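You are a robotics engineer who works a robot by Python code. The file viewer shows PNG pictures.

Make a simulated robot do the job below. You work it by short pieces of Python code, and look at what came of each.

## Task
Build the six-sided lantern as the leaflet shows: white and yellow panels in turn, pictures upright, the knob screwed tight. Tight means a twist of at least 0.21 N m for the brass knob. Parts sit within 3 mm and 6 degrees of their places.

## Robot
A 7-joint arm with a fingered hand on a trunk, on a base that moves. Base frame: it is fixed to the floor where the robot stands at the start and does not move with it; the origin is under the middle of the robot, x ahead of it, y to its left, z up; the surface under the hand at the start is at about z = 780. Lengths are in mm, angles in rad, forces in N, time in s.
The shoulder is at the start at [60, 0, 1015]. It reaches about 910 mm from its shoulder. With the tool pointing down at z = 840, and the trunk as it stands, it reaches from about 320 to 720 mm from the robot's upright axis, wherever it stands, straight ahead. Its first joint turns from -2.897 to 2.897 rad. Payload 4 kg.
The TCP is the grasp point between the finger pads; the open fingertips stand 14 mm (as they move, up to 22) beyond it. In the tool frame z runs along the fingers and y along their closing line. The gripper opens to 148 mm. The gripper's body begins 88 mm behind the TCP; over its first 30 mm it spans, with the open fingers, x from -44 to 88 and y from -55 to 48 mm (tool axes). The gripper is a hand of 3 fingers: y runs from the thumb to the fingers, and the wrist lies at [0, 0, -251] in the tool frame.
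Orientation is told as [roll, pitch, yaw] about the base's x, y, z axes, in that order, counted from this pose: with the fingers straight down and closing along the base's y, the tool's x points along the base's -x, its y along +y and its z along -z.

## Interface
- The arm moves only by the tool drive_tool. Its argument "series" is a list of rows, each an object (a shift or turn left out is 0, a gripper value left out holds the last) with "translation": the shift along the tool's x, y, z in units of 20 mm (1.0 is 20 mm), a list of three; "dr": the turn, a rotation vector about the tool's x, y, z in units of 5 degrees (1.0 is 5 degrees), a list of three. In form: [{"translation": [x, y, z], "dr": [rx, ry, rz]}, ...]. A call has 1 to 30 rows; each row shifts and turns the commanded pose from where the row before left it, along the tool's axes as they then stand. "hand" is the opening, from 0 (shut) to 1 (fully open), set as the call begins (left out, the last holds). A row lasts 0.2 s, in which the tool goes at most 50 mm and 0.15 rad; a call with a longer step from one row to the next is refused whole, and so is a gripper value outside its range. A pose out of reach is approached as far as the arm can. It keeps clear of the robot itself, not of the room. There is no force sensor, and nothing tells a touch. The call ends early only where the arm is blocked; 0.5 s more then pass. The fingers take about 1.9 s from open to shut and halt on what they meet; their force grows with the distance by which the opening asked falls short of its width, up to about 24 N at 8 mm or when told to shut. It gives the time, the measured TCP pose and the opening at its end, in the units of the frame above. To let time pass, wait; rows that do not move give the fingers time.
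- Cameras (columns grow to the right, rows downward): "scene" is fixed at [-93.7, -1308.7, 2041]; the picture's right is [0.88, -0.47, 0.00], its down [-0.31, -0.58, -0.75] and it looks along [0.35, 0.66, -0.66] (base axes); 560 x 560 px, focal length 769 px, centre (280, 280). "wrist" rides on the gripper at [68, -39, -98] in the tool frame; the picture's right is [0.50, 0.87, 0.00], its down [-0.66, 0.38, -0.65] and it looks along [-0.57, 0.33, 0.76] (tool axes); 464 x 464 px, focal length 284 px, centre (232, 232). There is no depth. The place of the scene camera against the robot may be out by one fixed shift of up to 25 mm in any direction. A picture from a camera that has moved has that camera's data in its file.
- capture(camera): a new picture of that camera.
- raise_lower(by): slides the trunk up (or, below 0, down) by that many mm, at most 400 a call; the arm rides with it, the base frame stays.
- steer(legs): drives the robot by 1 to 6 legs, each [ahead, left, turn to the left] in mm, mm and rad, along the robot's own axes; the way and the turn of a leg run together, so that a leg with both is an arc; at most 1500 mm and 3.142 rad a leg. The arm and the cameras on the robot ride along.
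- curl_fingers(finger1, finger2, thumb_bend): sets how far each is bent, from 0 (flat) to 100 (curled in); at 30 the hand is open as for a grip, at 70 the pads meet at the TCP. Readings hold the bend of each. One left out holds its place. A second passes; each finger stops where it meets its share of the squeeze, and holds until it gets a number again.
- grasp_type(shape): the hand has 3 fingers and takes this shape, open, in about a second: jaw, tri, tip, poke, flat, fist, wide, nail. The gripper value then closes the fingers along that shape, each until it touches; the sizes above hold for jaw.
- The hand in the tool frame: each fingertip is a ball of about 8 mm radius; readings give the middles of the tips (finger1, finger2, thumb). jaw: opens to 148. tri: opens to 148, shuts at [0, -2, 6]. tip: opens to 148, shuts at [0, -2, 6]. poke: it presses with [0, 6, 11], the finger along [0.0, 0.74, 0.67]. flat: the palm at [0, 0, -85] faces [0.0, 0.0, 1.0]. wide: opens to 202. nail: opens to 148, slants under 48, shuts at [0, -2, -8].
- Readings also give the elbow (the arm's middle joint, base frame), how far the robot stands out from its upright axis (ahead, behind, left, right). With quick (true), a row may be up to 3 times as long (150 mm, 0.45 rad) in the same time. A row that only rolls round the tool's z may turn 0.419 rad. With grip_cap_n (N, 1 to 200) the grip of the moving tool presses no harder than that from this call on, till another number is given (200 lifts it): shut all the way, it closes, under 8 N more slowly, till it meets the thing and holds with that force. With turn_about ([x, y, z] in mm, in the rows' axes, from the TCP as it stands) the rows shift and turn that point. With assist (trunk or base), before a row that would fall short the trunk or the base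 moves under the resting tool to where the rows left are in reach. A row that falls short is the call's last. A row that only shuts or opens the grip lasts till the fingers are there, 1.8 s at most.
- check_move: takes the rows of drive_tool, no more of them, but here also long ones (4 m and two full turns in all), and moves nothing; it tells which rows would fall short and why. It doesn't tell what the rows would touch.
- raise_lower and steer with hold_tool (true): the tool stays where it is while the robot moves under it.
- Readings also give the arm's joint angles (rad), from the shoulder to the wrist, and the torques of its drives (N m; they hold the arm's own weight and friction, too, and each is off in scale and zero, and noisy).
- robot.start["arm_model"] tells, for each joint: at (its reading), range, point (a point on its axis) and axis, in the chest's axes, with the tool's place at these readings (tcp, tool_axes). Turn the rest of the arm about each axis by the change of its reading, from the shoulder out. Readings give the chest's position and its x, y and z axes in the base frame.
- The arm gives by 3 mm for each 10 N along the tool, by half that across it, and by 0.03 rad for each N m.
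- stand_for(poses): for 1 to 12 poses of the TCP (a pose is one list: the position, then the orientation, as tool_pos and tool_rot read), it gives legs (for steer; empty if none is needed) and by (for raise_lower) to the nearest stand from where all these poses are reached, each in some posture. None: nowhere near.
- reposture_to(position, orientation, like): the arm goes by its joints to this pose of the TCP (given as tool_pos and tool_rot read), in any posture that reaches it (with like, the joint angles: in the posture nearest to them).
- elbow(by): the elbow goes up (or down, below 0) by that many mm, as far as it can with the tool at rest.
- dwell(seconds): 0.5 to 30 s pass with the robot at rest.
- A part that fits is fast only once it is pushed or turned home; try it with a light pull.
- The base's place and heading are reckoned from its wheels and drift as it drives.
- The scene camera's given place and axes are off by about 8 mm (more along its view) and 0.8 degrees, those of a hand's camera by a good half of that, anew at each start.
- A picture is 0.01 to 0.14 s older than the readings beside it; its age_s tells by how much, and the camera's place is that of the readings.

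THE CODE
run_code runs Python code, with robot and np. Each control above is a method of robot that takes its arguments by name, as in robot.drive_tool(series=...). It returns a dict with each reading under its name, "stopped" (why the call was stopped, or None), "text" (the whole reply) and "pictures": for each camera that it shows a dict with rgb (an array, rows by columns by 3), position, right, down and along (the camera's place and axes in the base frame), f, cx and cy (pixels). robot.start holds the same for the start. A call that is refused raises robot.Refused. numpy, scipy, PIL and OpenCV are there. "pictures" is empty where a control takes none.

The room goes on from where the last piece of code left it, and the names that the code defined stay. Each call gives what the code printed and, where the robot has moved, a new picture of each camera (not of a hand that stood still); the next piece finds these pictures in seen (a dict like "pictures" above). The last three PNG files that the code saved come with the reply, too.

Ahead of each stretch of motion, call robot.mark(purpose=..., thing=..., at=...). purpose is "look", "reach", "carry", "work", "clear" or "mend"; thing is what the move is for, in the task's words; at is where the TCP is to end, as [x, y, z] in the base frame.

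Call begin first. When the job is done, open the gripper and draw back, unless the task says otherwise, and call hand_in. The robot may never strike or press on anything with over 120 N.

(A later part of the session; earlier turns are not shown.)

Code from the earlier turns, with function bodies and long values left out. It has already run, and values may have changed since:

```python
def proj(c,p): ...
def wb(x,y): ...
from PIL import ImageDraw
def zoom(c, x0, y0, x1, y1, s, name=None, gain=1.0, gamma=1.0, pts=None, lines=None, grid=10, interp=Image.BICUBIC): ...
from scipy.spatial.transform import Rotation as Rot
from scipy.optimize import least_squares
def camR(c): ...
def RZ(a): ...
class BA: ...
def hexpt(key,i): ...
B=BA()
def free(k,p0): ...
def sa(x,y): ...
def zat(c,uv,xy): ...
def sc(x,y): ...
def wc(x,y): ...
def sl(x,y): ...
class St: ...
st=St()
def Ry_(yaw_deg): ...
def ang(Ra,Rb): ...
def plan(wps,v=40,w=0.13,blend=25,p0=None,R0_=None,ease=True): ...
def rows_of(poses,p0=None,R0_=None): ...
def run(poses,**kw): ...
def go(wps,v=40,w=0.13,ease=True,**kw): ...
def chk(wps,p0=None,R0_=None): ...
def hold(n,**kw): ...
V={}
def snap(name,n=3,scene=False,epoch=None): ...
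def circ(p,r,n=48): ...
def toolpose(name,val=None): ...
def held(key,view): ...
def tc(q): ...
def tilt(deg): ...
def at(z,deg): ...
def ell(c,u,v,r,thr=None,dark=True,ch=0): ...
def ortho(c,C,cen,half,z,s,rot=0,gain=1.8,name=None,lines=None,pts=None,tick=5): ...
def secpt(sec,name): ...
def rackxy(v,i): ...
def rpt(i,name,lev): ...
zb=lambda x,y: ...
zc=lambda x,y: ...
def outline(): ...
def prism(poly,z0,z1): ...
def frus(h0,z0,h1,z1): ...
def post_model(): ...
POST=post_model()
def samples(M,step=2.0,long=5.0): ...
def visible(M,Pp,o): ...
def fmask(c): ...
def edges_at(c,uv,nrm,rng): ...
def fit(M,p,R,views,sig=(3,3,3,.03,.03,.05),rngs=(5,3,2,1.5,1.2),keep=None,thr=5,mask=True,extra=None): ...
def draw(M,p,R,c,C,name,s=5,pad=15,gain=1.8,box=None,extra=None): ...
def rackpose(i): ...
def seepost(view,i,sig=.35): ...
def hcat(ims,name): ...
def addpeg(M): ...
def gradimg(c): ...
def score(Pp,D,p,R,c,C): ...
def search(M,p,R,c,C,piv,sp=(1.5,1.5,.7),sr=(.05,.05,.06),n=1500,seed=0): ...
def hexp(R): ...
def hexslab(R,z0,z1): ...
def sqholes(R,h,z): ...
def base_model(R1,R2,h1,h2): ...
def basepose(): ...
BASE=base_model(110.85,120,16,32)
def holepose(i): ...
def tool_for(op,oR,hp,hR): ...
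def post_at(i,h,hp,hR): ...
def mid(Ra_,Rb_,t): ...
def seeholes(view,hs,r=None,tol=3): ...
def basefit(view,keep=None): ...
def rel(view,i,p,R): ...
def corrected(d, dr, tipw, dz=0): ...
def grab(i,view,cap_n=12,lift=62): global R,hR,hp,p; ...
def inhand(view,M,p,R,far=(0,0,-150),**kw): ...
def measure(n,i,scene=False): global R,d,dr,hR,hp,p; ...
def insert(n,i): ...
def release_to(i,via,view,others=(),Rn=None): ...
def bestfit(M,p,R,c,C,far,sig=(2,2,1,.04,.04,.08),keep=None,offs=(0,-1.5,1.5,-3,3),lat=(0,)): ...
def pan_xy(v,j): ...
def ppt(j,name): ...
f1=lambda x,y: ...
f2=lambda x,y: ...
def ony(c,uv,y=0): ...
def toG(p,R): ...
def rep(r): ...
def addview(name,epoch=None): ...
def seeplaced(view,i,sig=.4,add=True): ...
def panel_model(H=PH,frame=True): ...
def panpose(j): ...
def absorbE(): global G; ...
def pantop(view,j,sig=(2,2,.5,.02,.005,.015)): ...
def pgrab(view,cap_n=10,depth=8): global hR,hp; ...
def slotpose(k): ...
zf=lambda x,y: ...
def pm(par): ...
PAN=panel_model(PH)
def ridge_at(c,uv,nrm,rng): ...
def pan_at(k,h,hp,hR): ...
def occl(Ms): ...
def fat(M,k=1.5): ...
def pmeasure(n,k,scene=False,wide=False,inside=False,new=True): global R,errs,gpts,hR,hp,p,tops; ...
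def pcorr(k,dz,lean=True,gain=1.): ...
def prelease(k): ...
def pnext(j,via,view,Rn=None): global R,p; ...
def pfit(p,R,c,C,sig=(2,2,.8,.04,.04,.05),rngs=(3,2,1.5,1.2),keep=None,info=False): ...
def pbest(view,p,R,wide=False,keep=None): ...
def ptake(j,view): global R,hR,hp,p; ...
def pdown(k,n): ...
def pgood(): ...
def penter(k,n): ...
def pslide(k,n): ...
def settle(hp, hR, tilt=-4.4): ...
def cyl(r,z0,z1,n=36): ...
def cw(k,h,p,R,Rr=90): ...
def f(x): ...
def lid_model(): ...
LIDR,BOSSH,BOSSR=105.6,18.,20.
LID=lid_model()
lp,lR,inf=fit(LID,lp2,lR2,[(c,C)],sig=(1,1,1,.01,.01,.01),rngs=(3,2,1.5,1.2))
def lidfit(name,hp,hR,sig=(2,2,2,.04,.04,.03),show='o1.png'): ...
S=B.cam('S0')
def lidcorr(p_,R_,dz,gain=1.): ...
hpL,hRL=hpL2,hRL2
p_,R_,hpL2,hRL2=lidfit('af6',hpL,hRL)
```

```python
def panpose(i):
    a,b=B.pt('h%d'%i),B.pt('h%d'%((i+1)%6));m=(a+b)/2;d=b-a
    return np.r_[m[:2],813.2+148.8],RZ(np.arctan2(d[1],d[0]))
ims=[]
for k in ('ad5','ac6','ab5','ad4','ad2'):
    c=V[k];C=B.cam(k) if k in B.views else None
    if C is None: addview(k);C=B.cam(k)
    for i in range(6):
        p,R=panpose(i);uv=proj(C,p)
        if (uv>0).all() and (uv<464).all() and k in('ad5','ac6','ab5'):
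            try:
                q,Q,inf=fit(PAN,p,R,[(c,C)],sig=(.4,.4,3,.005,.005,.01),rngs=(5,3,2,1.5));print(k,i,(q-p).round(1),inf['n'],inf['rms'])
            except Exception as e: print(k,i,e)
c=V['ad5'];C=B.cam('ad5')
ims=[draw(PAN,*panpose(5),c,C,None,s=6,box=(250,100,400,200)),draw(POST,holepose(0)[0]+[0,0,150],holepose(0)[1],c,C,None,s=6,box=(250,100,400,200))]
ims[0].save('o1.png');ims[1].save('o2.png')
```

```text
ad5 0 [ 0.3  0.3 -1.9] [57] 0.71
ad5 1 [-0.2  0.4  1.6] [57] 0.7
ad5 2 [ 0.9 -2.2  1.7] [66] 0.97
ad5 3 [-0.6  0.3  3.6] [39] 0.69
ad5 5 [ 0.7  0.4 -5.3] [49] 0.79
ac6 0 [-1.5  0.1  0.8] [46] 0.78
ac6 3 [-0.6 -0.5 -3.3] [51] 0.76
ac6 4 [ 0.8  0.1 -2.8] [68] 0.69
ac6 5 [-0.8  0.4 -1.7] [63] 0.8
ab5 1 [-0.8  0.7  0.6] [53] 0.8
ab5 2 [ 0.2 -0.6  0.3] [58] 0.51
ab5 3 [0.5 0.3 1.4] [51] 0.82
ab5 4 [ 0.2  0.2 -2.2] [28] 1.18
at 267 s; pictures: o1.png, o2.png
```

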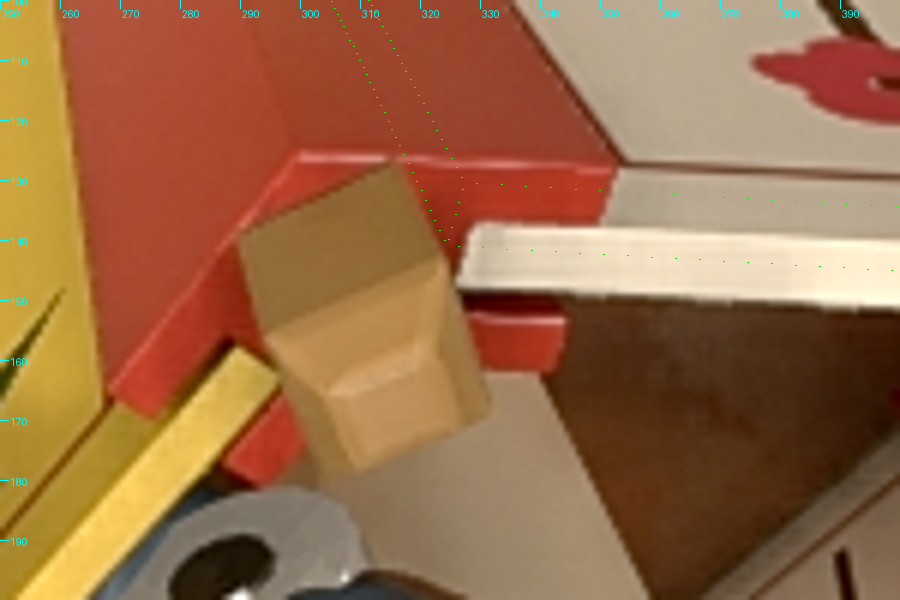

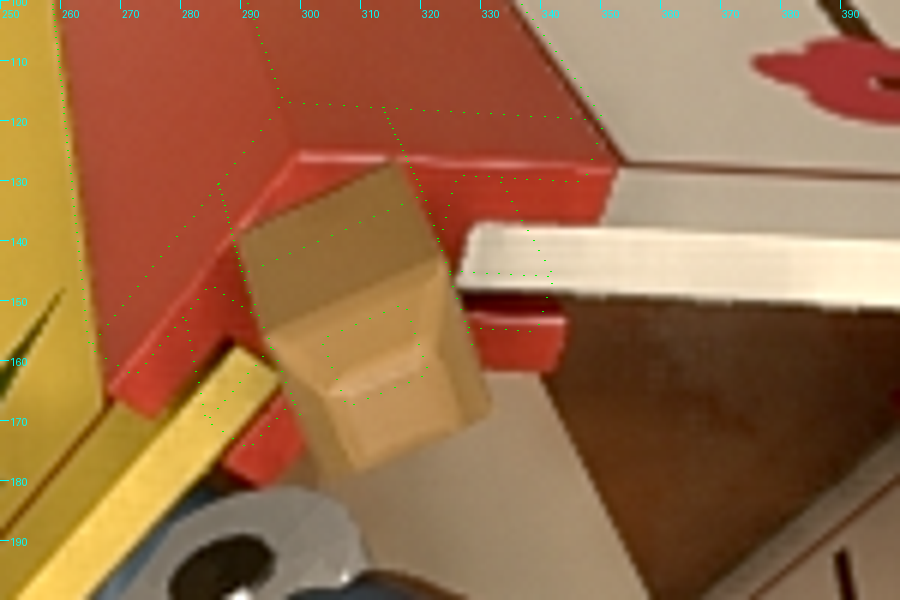

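```python
for i in range(6): print(i,B.val['pt%d'%i],B.pt('t%d'%i) if True else '',B.pt('h%d'%i))
print(B.val['rodz'],B.val['pan'],B.val['pz'],B.val['prz'],B.val['tz'],B.val['sec'])
for k in ('ad2','ad3','ad4','ad5','ac2','ac3','ac4','ac5','ac6','ab2','ab3','ab4','ab5','ae0'): print(k,k in B.views, toolpose(k)[0] if k in B.views else V[k]['tool'][0])
hcat([zoom(V[k],0,0,464,464,1.5,None,1.5,gamma=.8) for k in('ad2','ad3')],'o1.png')
hcat([zoom(V[k],0,0,464,464,1.5,None,1.5,gamma=.8) for k in('ad4','ae0')],'o2.png')
```

```text
0 [ 0.3 -0.5] [505.1 -86.  963.1] [504.8 -85.5 813.1]
1 [-0.2  0. ] [ 592.2 -106.   963.1] [ 592.5 -106.1  813.1]
2 [ 0.  -0.1] [654.1 -40.6 963.1] [654.1 -40.5 813.1]
3 [ 0.4 -0.3] [628.5  45.4 963.1] [628.1  45.7 813.1]
4 [ 0.1 -0.1] [540.5  66.2 963.1] [540.5  66.3 813.1]
5 [-0.1  0. ] [478.8   0.8 963.1] [478.8   0.7 813.1]
[1021.6] [ 76.9   3.4 933.7   9.4   7.6] [963.9 949.9 800. ] [801.3] [781.3] [11.8  5.7  2.3  5.3 -0. ]
ad2 True [ 548.3  -93.2 1121.7]
ad3 True [ 549.4  -91.  1104.2]
ad4 True [ 549.   -91.1 1094.5]
ad5 True [549.8 -90.3 954.5]
ac2 True [ 512.2   31.7 1119.3]
ac3 True [ 510.3   32.  1107.7]
ac4 True [ 512.5   30.9 1105.2]
ac5 True [ 511.2   31.  1096.2]
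ac6 True [511.7  33.1 954. ]
ab2 True [ 639.1   -0.4 1122.3]
ab3 True [ 637.8    1.3 1106.3]
ab4 True [ 637.9    1.4 1096.5]
ab5 True [637.9   3.  955.1]
ae0 True [ 550.4 -181.  1007.3]
Traceback (most recent call last):
  File "code121", line 5, in <module>
    hcat([zoom(V[k],0,0,464,464,1.5,None,1.5,gamma=.8) for k in('ad2','ad3')],'o1.png')
          ~~~~^^^^^^^^^^^^^^^^^^^^^^^^^^^^^^^^^^^^^^^^
  File "code5", line 10, in zoom
    im=Image.fromarray(a).resize(((x1-x0)*s,(y1-y0)*s),interp); d=ImageDraw.Draw(im)
TypeError: 'float' object cannot be interpreted as an integer
at 267 s; pictures: none, as the robot has not moved
```

```python
def drawposts(k,dz=0,s=3,box=(0,0,464,464)):
    c=V[k];C=B.cam(k);x0,y0,x1,y1=box
    im=zoom(c,x0,y0,x1,y1,s,None,1.5,gamma=.8);d=ImageDraw.Draw(im)
    Pp,D=samples(POST,.4,.3)
    for i in range(6):
        p,R=holepose(i);p=p+[0,0,150+dz];ok=visible(POST,Pp,R.T@(C['position']-p))&(Pp[:,2]>-15);W=p+Pp[ok]@R.T
        W=W[(W-C['position'])@C['along']>20]
        for u,v in proj(C,W): d.point(((u-x0)*s,(v-y0)*s),fill=(0,255,0))
    return im
drawposts('ad4').save('o1.png');drawposts('ae0').save('o2.png');drawposts('ad5').save('o3.png')
```

```text
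at 267 s; pictures: o1.png, o2.png, o3.png
```

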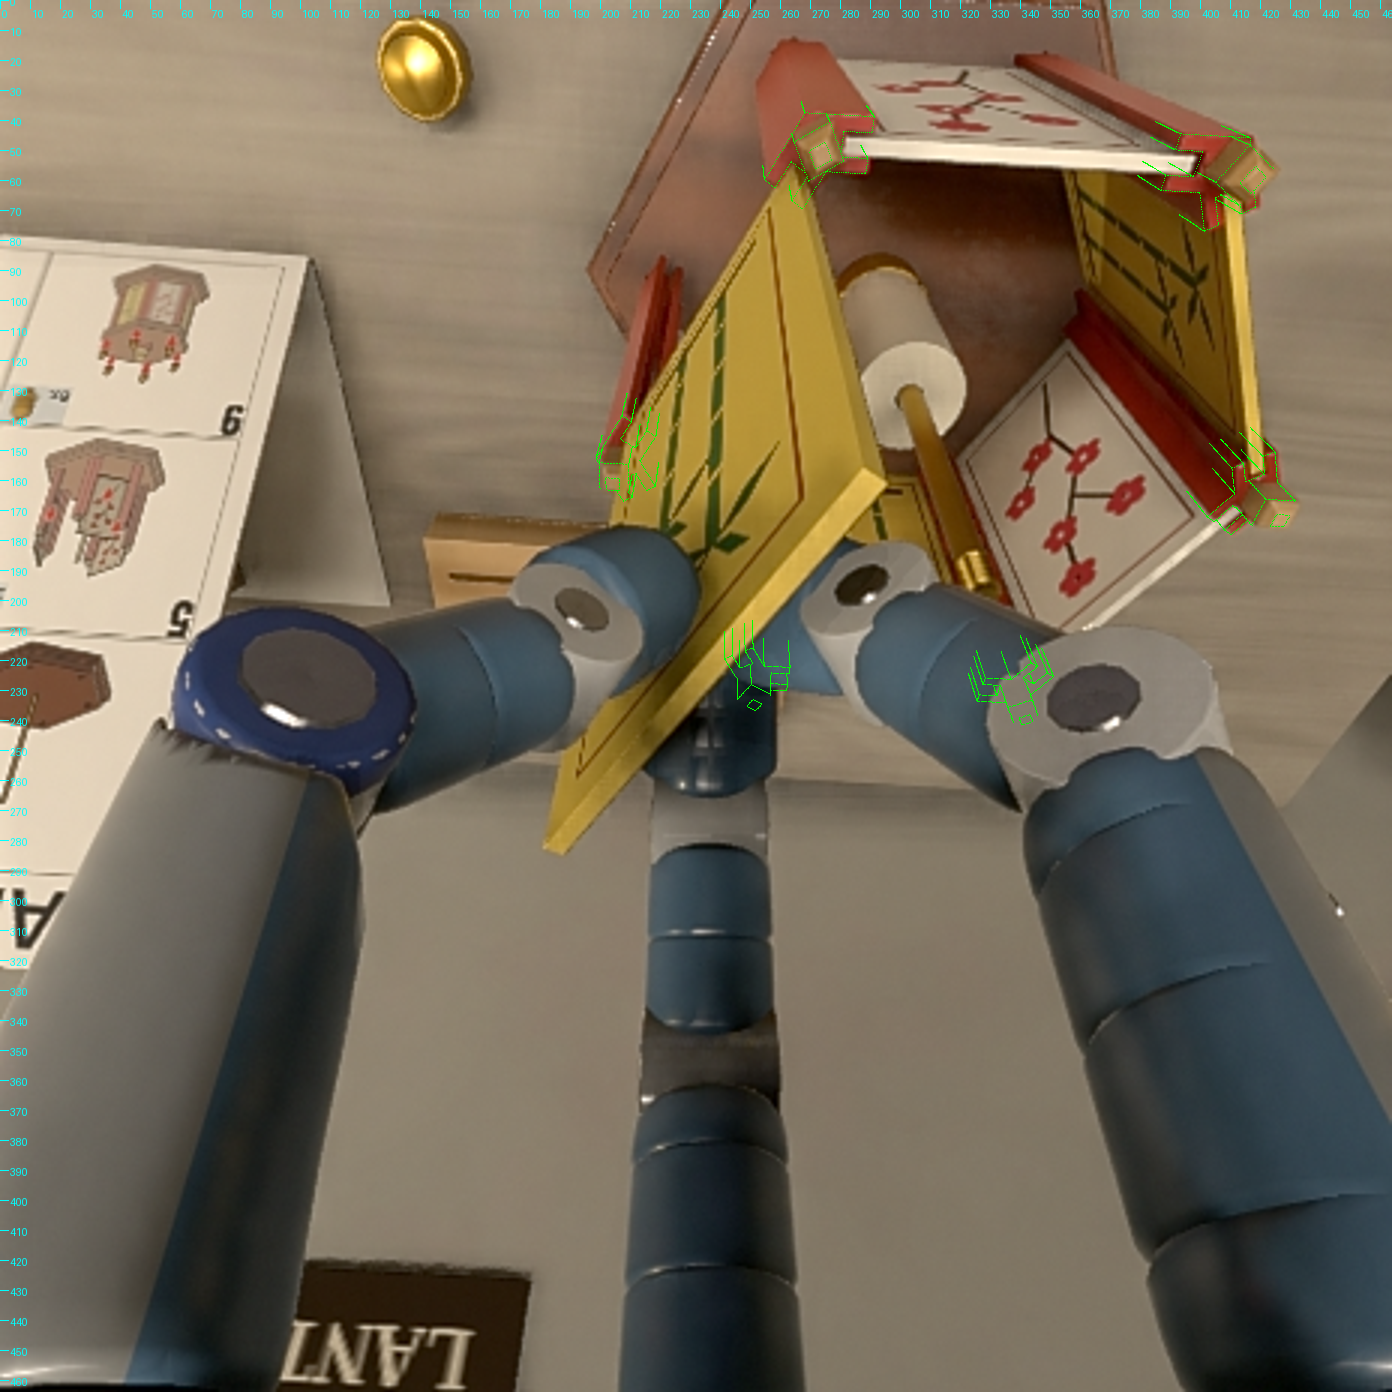

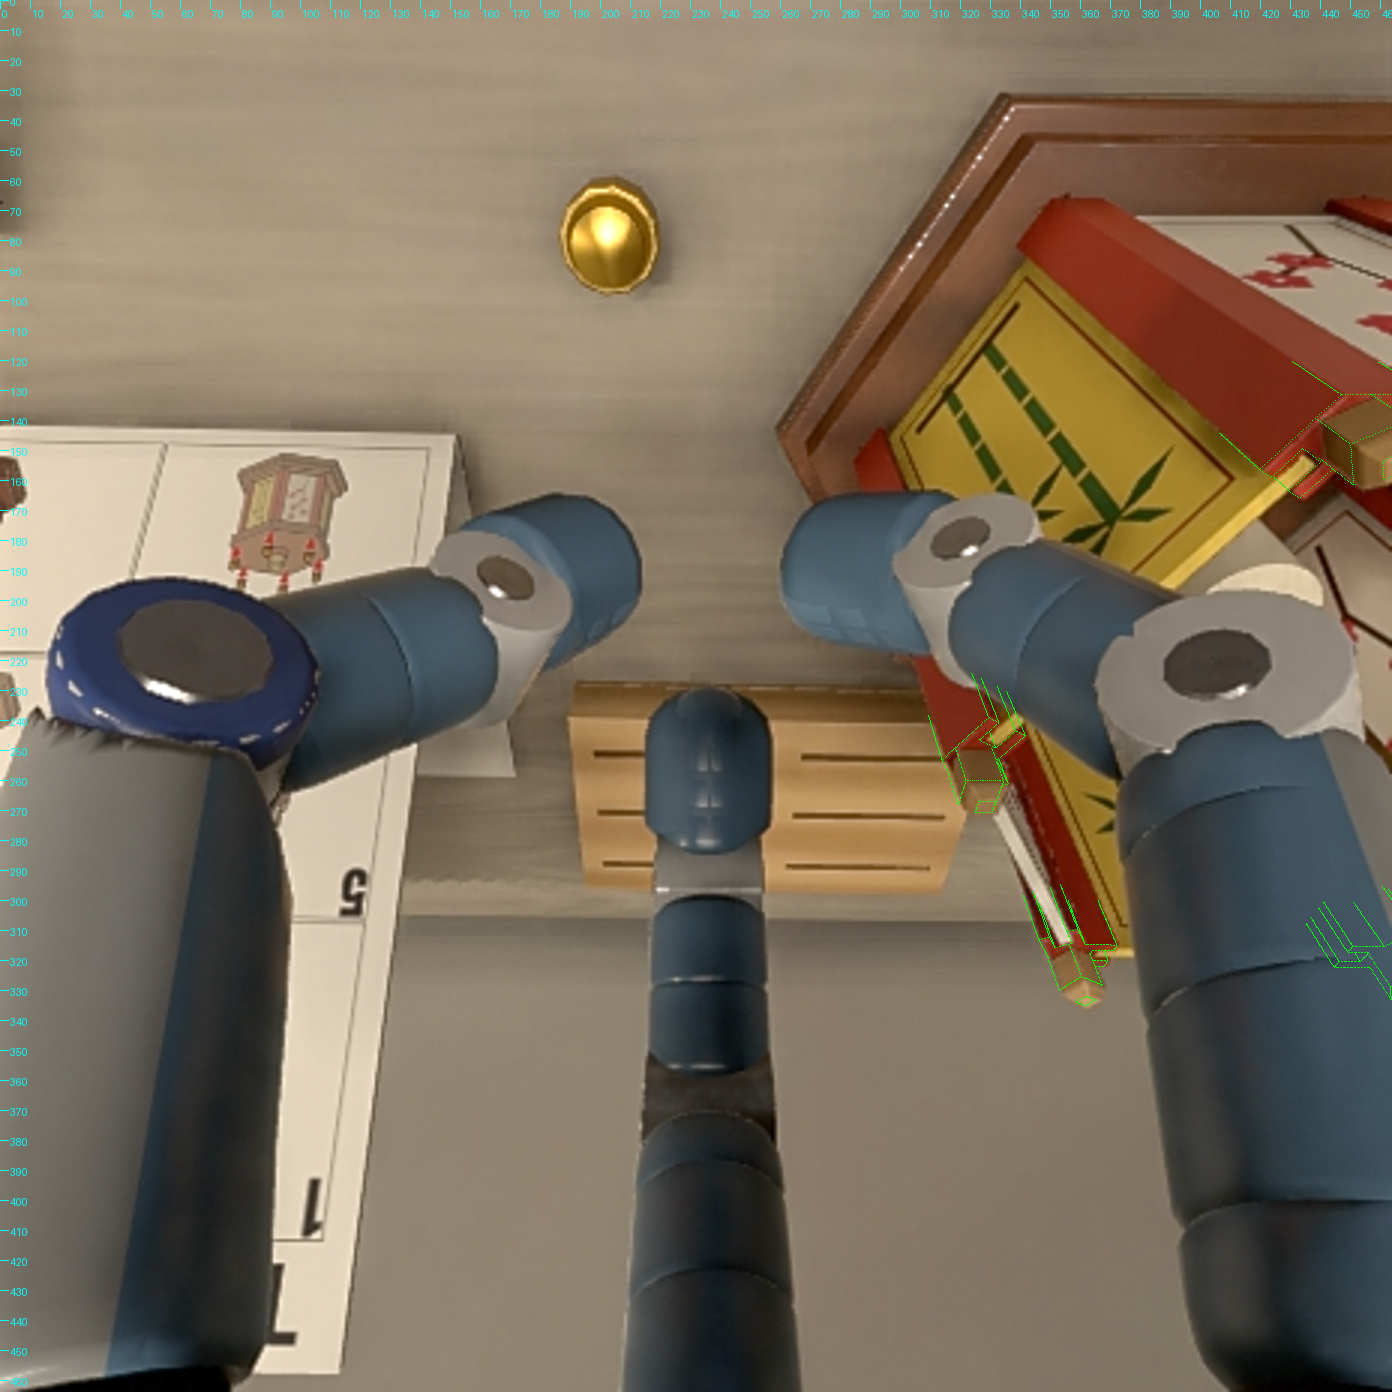

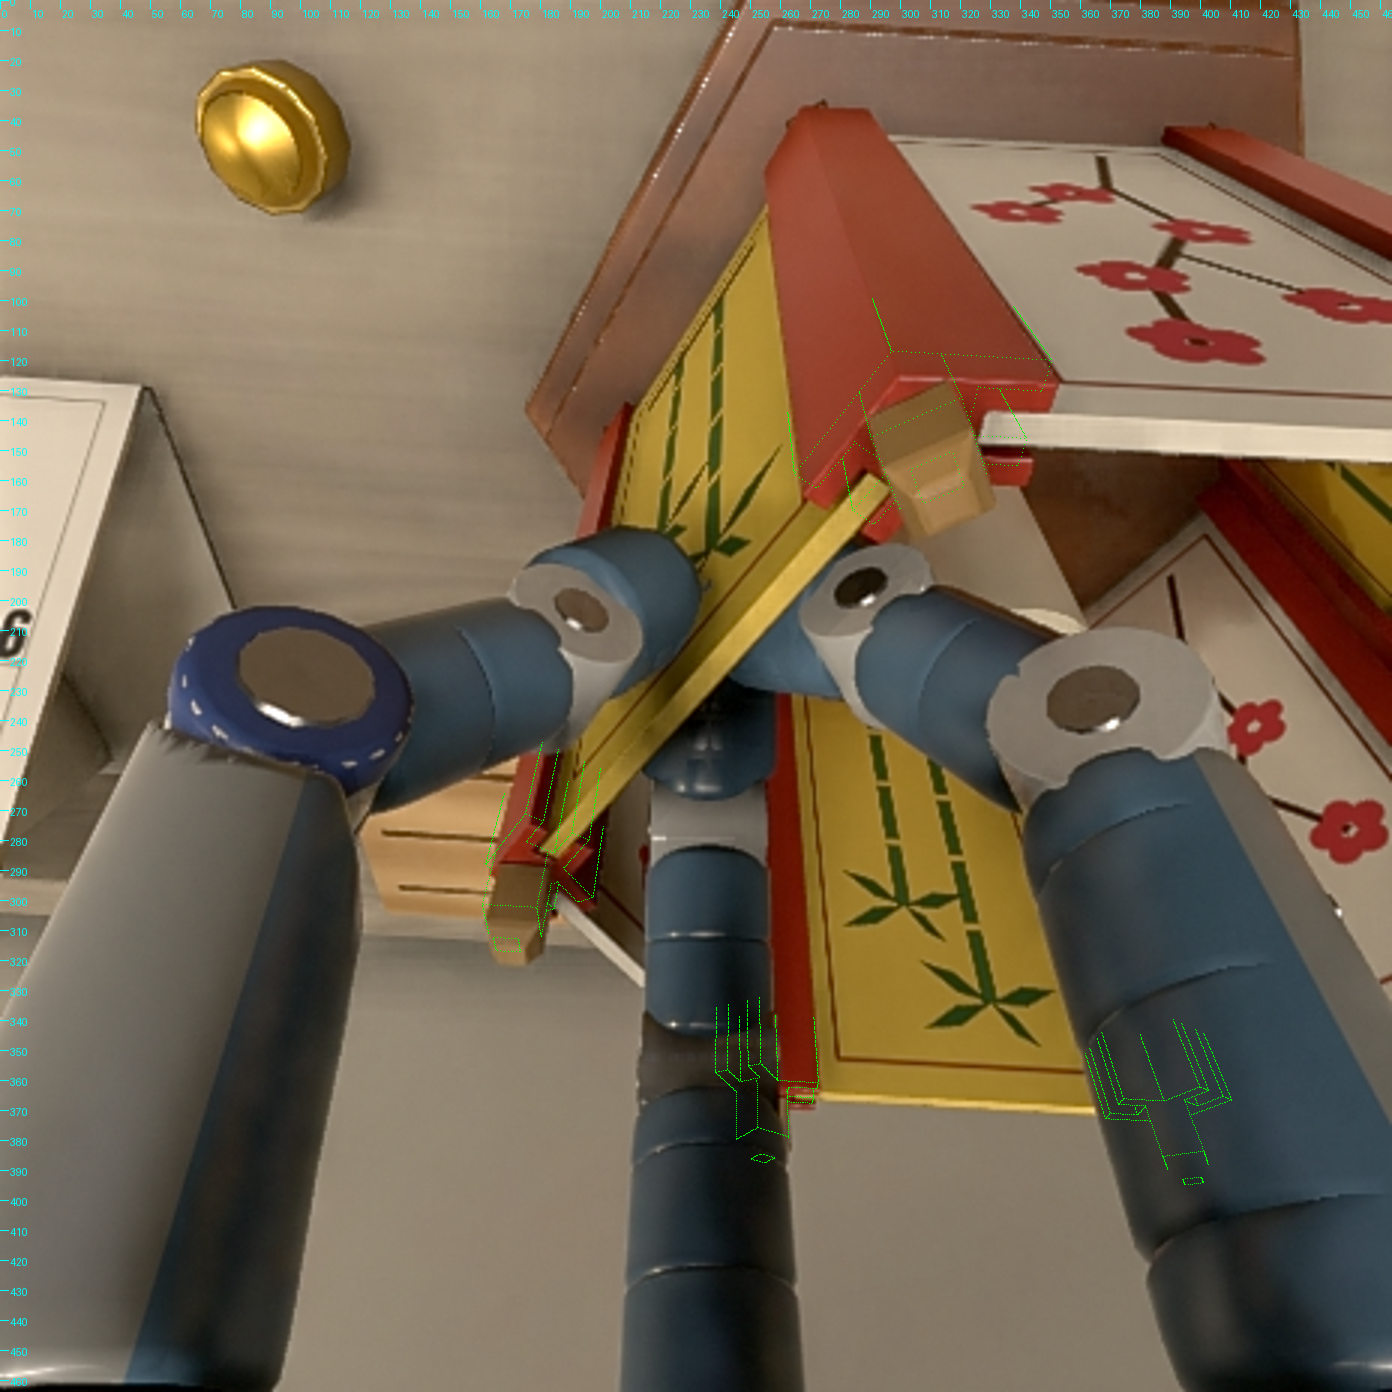

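```python
q_,Q_,inf=fit(LID,p_,R_,[(V['saf6'],S)],sig=(.7,.7,3,.02,.02,.02),rngs=(2,1.5,1.2));print('scene before',q_,np.degrees(Rot.from_matrix(Q_).as_rotvec()),inf)
q_,Q_,inf=fit(LID,p_+[0,0,4.6],R_,[(V['saf5'],S)],sig=(.7,.7,3,.02,.02,.02),rngs=(2,1.5,1.2));print('scene af5',q_,np.degrees(Rot.from_matrix(Q_).as_rotvec()),inf)
hpL,hRL=hpL2,hRL2
r=go([(st.p+[0,0,-4.5],st.R)],v=2)
print(r['fingertips'],r['bend'])
snap('af7',3,scene=True);addview('af7')
p_,R_,hpL2,hRL2=lidfit('af7',hpL,hRL)
q_,Q_,inf=fit(LID,p_,R_,[(V['saf7'],S)],sig=(.7,.7,3,.02,.02,.02),rngs=(2,1.5,1.2));print('scene',q_,np.degrees(Rot.from_matrix(Q_).as_rotvec()),inf)
draw(LID,p_,R_,V['saf7'],S,'o2.png',s=7,box=(215,120,335,300))
```

```text
scene before [567.4 -20.2 989.2] [  0.1  -0.1 -12.9] {'n': [332], 'rms': 0.48, 'sd': [0.31, 0.59, 0.49, 0.12, 0.13, 0.16]}
scene af5 [566.8 -19.7 994.5] [ -0.   -0.  -12.8] {'n': [348], 'rms': 0.46, 'sd': [0.31, 0.58, 0.48, 0.12, 0.13, 0.15]}
t 267.5 pos [ 565.7  -18.3 1002.4] rpy [  0.7   0.  -26.1] err [-0.9  1.2  7.2] deg [0.45, 0.05, -0.22] w 34.9 stopped None
   q [-0.391, 0.356, 0.199, 2.004, -0.091, 0.778, -0.471] tq [0.8, -4.45, -0.5, -1.71, -0.37, -0.29, 0.01] chestz 1153.8
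[[16.1, 10.6, 3.1], [-19.0, 12.1, 4.1], [0.8, -20.9, 2.9]] [65.0, 63.0, 61.0]
af7 lid [567.  -19.7 989.1] [ -0.1   0.1 -12.9] hand [-2.6 -0.7 13.6] {'n': [158], 'rms': 0.48, 'sd': [0.04, 0.04, 0.04, 0.05, 0.04, 0.04]}
scene [567.6 -19.9 988.9] [  0.   -0.1 -12.8] {'n': [334], 'rms': 0.48, 'sd': [0.31, 0.59, 0.49, 0.11, 0.13, 0.15]}
at 268 s; pictures: scene, wrist, o1.png, o2.png
```

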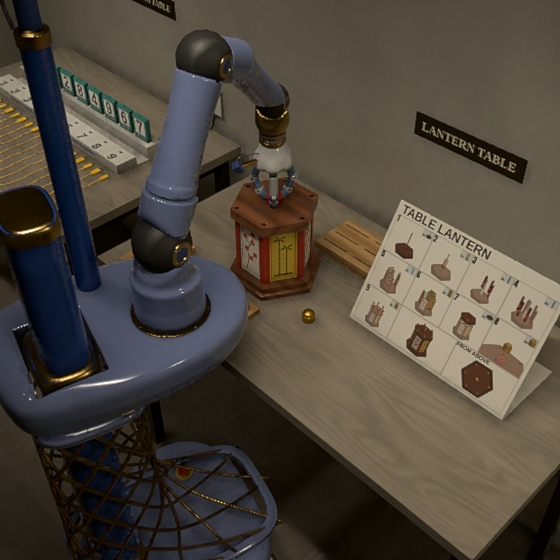

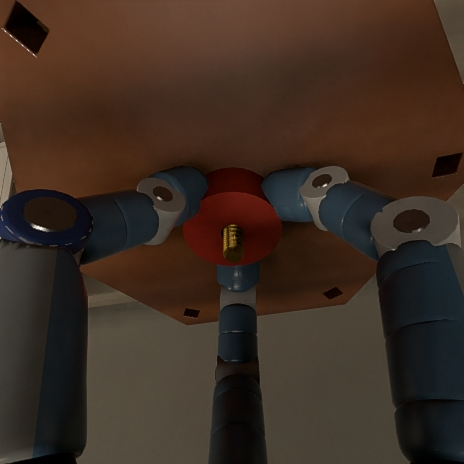

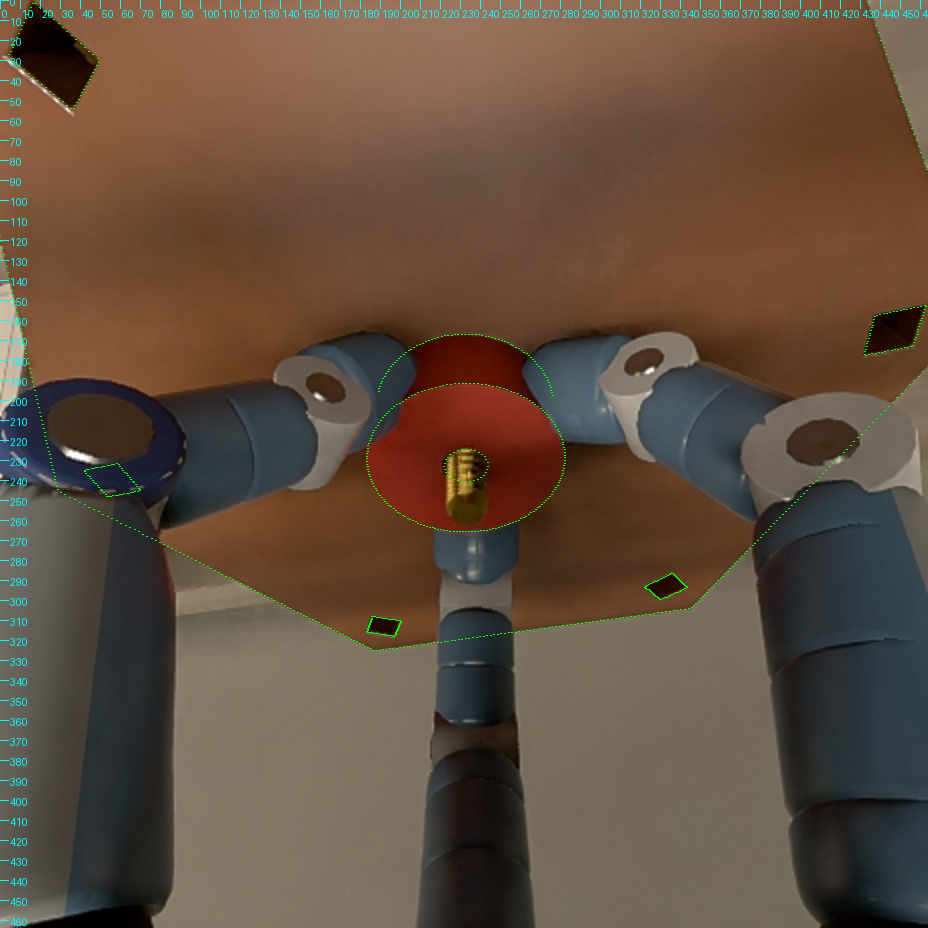

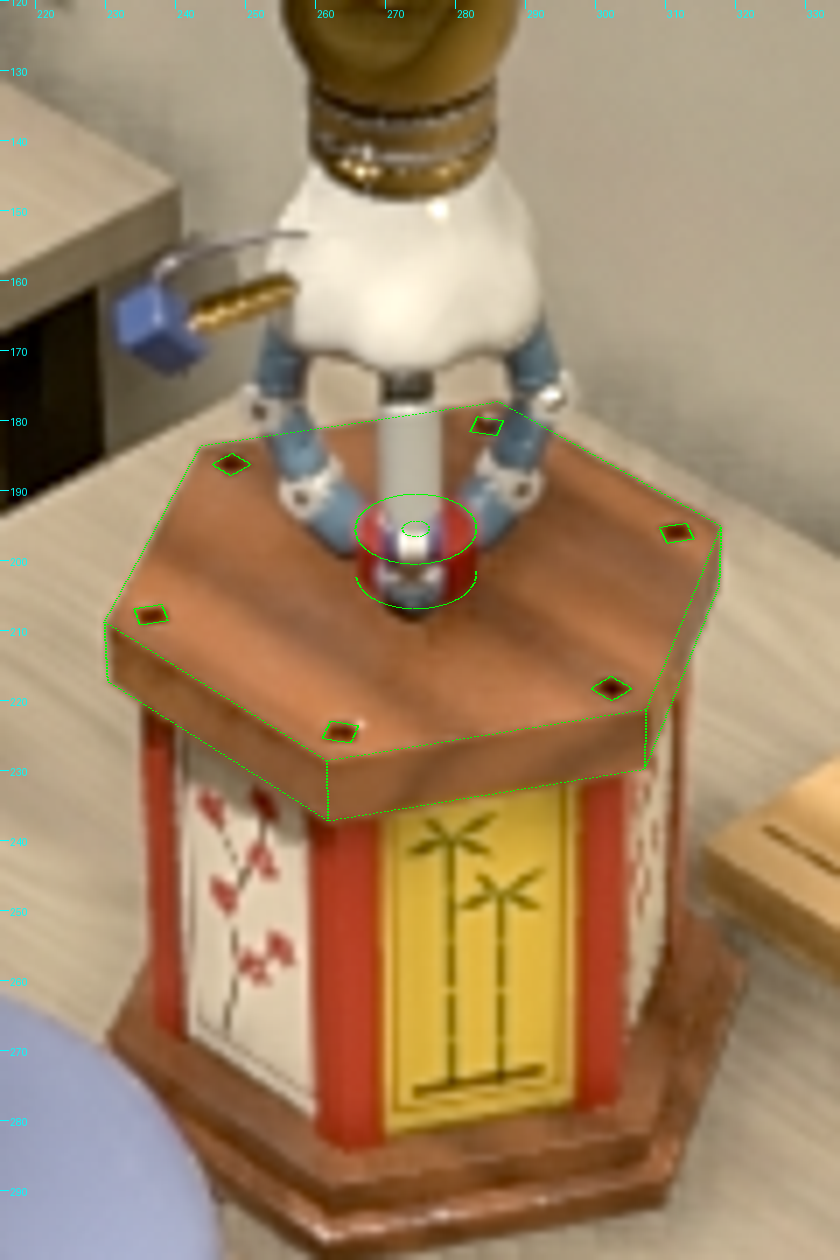

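```python
from scipy.ndimage import map_coordinates
def prof(c,C,p,R,i,zs,rr=None,ts=np.linspace(.15,.85,30)):
    H=hexp(LIDR if rr is None else rr);out=[]
    for z in zs:
        P=np.array([np.r_[H[i]*(1-t)+H[(i+1)%6]*t,z] for t in ts]);uv=proj(C,p+P@R.T)
        out.append([map_coordinates(c['rgbf'][:,:,k],[uv[:,1]-PO,uv[:,0]-PO],order=1).mean() for k in range(3)])
    return np.array(out)
hcat([zoom(V[k],0,0,464,464,1,None,1.5,gamma=.8) for k in('ae1','ae2','x1')],'o1.png')
```

```text
at 268 s; pictures: o1.png
```

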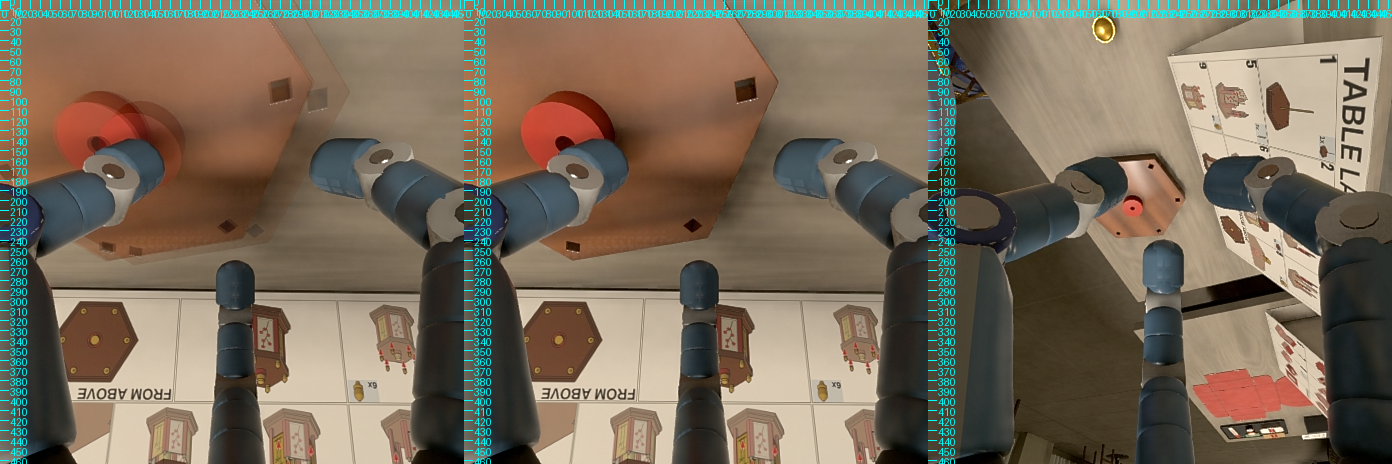

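```python
PO=.5
zs=np.arange(-34,8.1,.25)
def edgez(c,C,p,R,i):
    pr=prof(c,C,p,R,i,zs);g=np.linalg.norm(np.gradient(pr,axis=0),axis=1)
    out=[]
    for lo,hi in((-32,-19),(-6,6)):
        m=(zs>=lo)&(zs<=hi);gg=np.maximum(g[m]-.35*g[m].max(),0);out.append(((zs[m]*gg).sum()/gg.sum()).round(2))
    return out,round(out[1]-out[0],2)
print(hexp(LIDR))
for k,kk in (('saf2','af2'),('saf3','af3'),('saf4','af4'),('saf7','af7')):
    tp,tR=toolpose(kk);pp,RR,_=fit(LID,tp+tR@hpL,tR@hRL,[(V[kk],B.cam(kk))],sig=(3,3,3,.04,.04,.03),rngs=(8,6,4,3,2,1.5,1.2),keep=lambda P,W:P[:,2]>-1)
    print(k,pp,[edgez(V[k],S,pp,RR,i) for i in (3,4)])
print('table',[edgez(V['sae4'],S,lp,lR,i) for i in (3,4)])
```

```text
[[ 105.6    0. ]
 [  52.8   91.5]
 [ -52.8   91.5]
 [-105.6    0. ]
 [ -52.8  -91.5]
 [  52.8  -91.5]]
saf2 [ 566.8  -21.6 1059.4] [([np.float64(-25.71), np.float64(-2.41)], np.float64(23.3)), ([np.float64(-27.38), np.float64(-2.05)], np.float64(25.33))]
saf3 [ 565.8  -18.2 1039.5] [([np.float64(-23.42), np.float64(-0.1)], np.float64(23.32)), ([np.float64(-26.43), np.float64(-1.15)], np.float64(25.28))]
saf4 [ 566.2  -20.1 1003.2] [([np.float64(-25.69), np.float64(-1.14)], np.float64(24.55)), ([np.float64(-29.29), np.float64(-0.68)], np.float64(28.61))]
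saf7 [567.  -19.7 989.1] [([np.float64(-24.78), np.float64(-0.18)], np.float64(24.6)), ([np.float64(-25.21), np.float64(-0.58)], np.float64(24.63))]
table [([np.float64(-22.44), np.float64(0.57)], np.float64(23.01)), ([np.float64(-22.12), np.float64(1.89)], np.float64(24.01))]
at 268 s; pictures: none, as the robot has not moved
```

```python
k='ae2'
if k not in B.views: addview(k)
c=V[k];C=B.cam(k);pp,RR,inf=fit(LID,lp,lR,[(c,C)],sig=(2,2,1,.01,.01,.01));print(pp,inf)
def sq(i,h,z,p,R): return p+np.array([RZ(i*np.pi/3)@np.array([90+a*h,b*h,z]) for a,b in[(1,1),(-1,1),(-1,-1),(1,-1),(1,1)]])@R.T
im=zoom(c,262,70,302,110,20,None,3,gamma=.8);im2=im.copy();d=ImageDraw.Draw(im2)
for z,col in((0,'lime'),(-12,'red'),(-24,'yellow'),(-26,'cyan')):
    uv=proj(C,sq(2,4.4,z,pp,RR));d.line([((u-262)*20,(v-70)*20) for u,v in uv],fill=col)
hcat([im,im2],'o1.png')
hcat([zoom(V[k],0,0,60,60,8,None,3.5,gamma=.7) for k in('af2','af5','af7')],'o2.png')
```

```text
[ 557.4 -565.3  804.5] {'n': [143], 'rms': 0.47, 'sd': [0.06, 0.04, 0.13, 0.12, 0.07, 0.05]}
at 268 s; pictures: o1.png, o2.png
```

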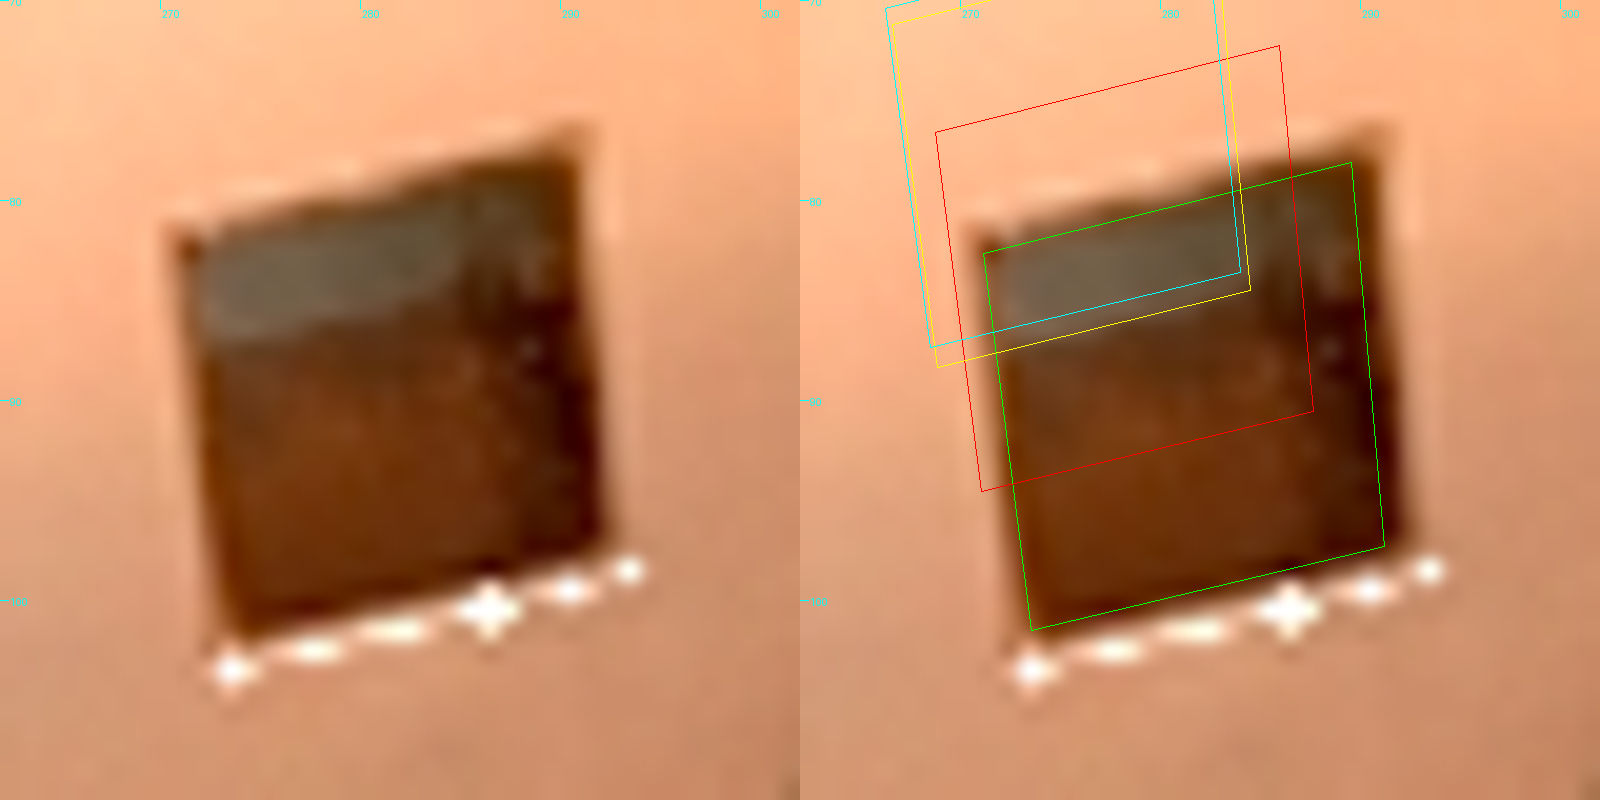

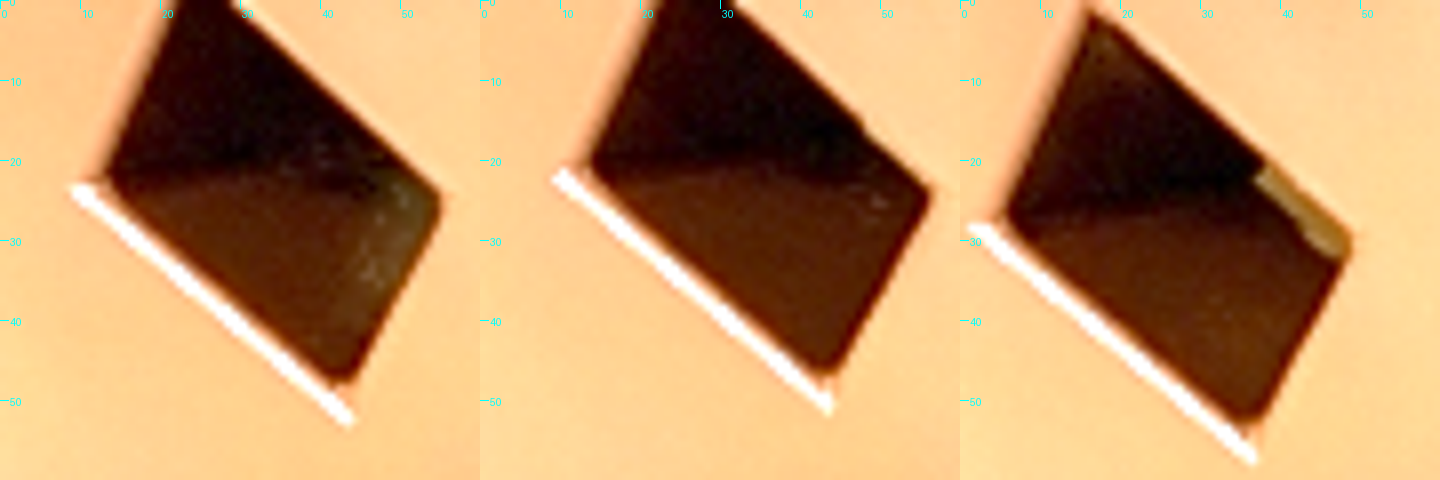

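```python
k0=np.array([552,-212,795.])
ims=[]
for k in ('ae0','ad5','ad4','x1','x2','a1','ad2'):
    if k not in B.views: print('no',k);continue
    C=B.cam(k);u,v=proj(C,k0);print(k,u,v,C['position'])
    ims.append(zoom(V[k],u-32,v-32,u+32,v+32,7,None,1.1,pts=[(u,v)]))
hcat(ims[:3],'o1.png');hcat(ims[3:6],'o2.png')
u,v=proj(S,k0);zoom(V['saf7'],u-15,v-15,u+15,v+15,20,'o3.png',1.3,pts=[(u,v)])
```

```text
ae0 203.3346030725932 77.68632630616202 [ 480.5 -204.4 1098.9]
ad5 87.29725775348135 41.75341475018877 [ 477.6 -114.3 1044. ]
ad4 139.63723676103842 20.759821817886177 [ 476.8 -115.1 1184. ]
x1 173.56468842874992 29.743972014415846 [ 638.3 -173.6 1277.3]
x2 111.07091016101103 93.04664558709385 [ 587.5  -20.4 1202.3]
a1 292.97459973836567 192.87097372785854 [ 356.6 -199.6 1076.9]
ad2 144.92414438790584 32.57362354236676 [ 477.5 -114.5 1213. ]
at 268 s; pictures: o1.png, o2.png, o3.png
```

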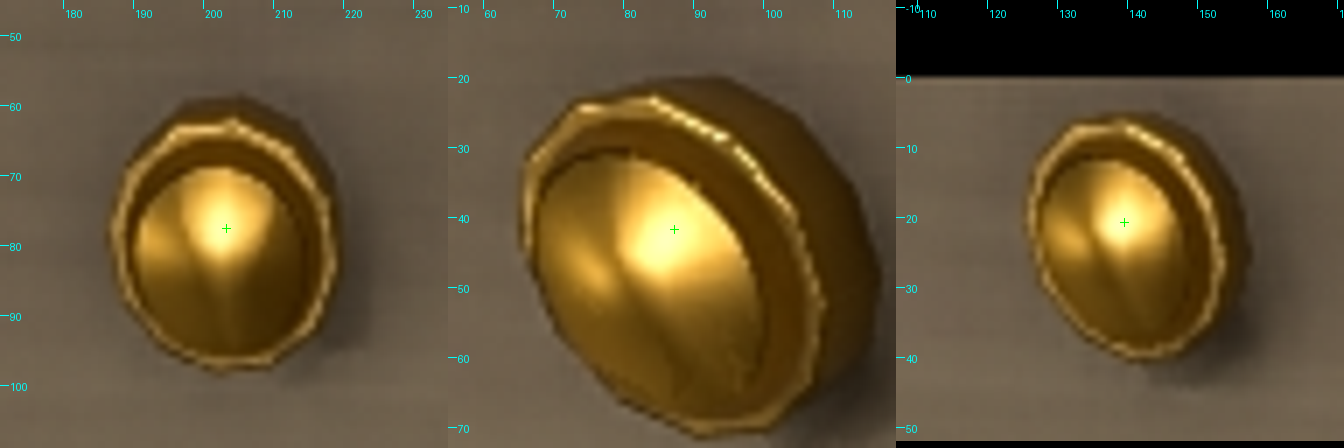

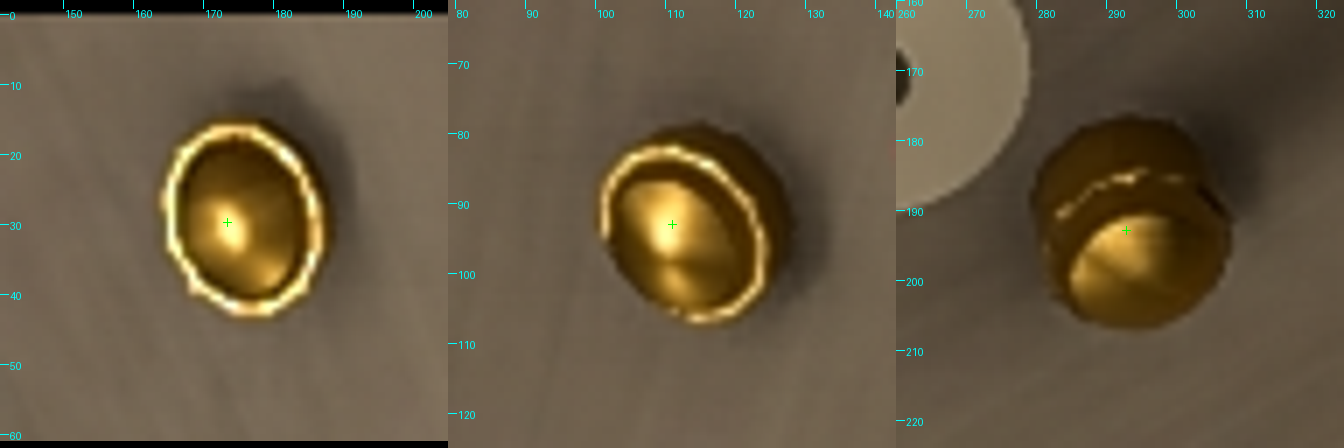

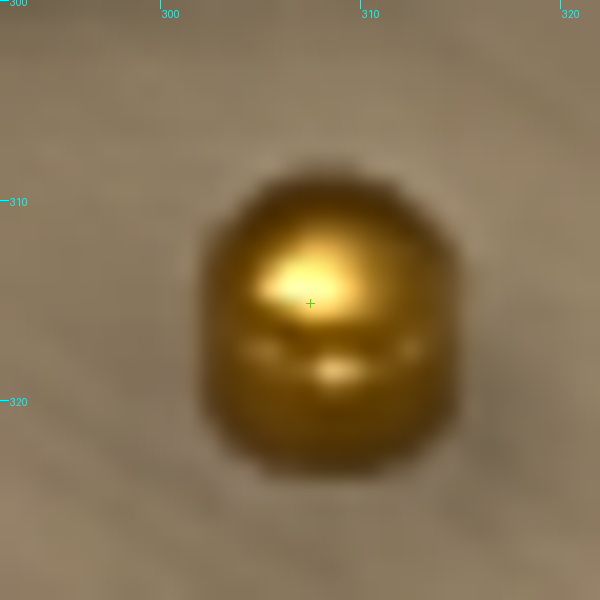

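```python
ring={'ae0':(203,80),'ad4':(139.8,23),'x1':(175.5,29.3),'x2':(112.6,94.3)}
top={'ae0':(202.3,82),'x2':(111.5,95.5),'a1':(294.5,198.5)}
def tri2(obs,p0):
    o=least_squares(lambda p:np.concatenate([proj(B.cam(k),p)-np.array(q) for k,q in obs.items()]),p0);return o.x,o.fun.round(1)
print(tri2(ring,k0),tri2(top,k0))
kp=tri2(ring,k0)[0]
def knob_model(R1=15.5,h1=20,r2=11.5,h2=28):
    T,E=cyl(R1,0,h1,24);t,e=frus(r2+1.5,r2,h1,h2) if False else cyl(r2,h1,h2,24)
    return dict(T=np.array(T+t),E=np.array(E+e[1::2]))
KN=knob_model();kb=np.r_[kp[:2],781]
ims=[]
for k in ('ae0','ad4','a1','x2'):
    C=B.cam(k);u,v=proj(C,k0);ims.append(draw(KN,kb,np.eye(3),V[k],C,None,s=8,box=(int(u)-24,int(v)-24,int(u)+24,int(v)+24),gain=1.2))
hcat(ims,'o1.png')
draw(KN,kb,np.eye(3),V['saf7'],S,'o2.png',s=20,pad=6,gain=1.3)
```

```text
(array([ 554.3, -211.9,  794.2]), array([-0. ,  0. , -0.1,  0.1, -0.3,  0.1,  0.2, -0.2])) (array([ 554.5, -211.9,  802. ]), array([-0. ,  0.3, -0.4,  0.5,  0.2, -0.6]))
at 268 s; pictures: o1.png, o2.png
```

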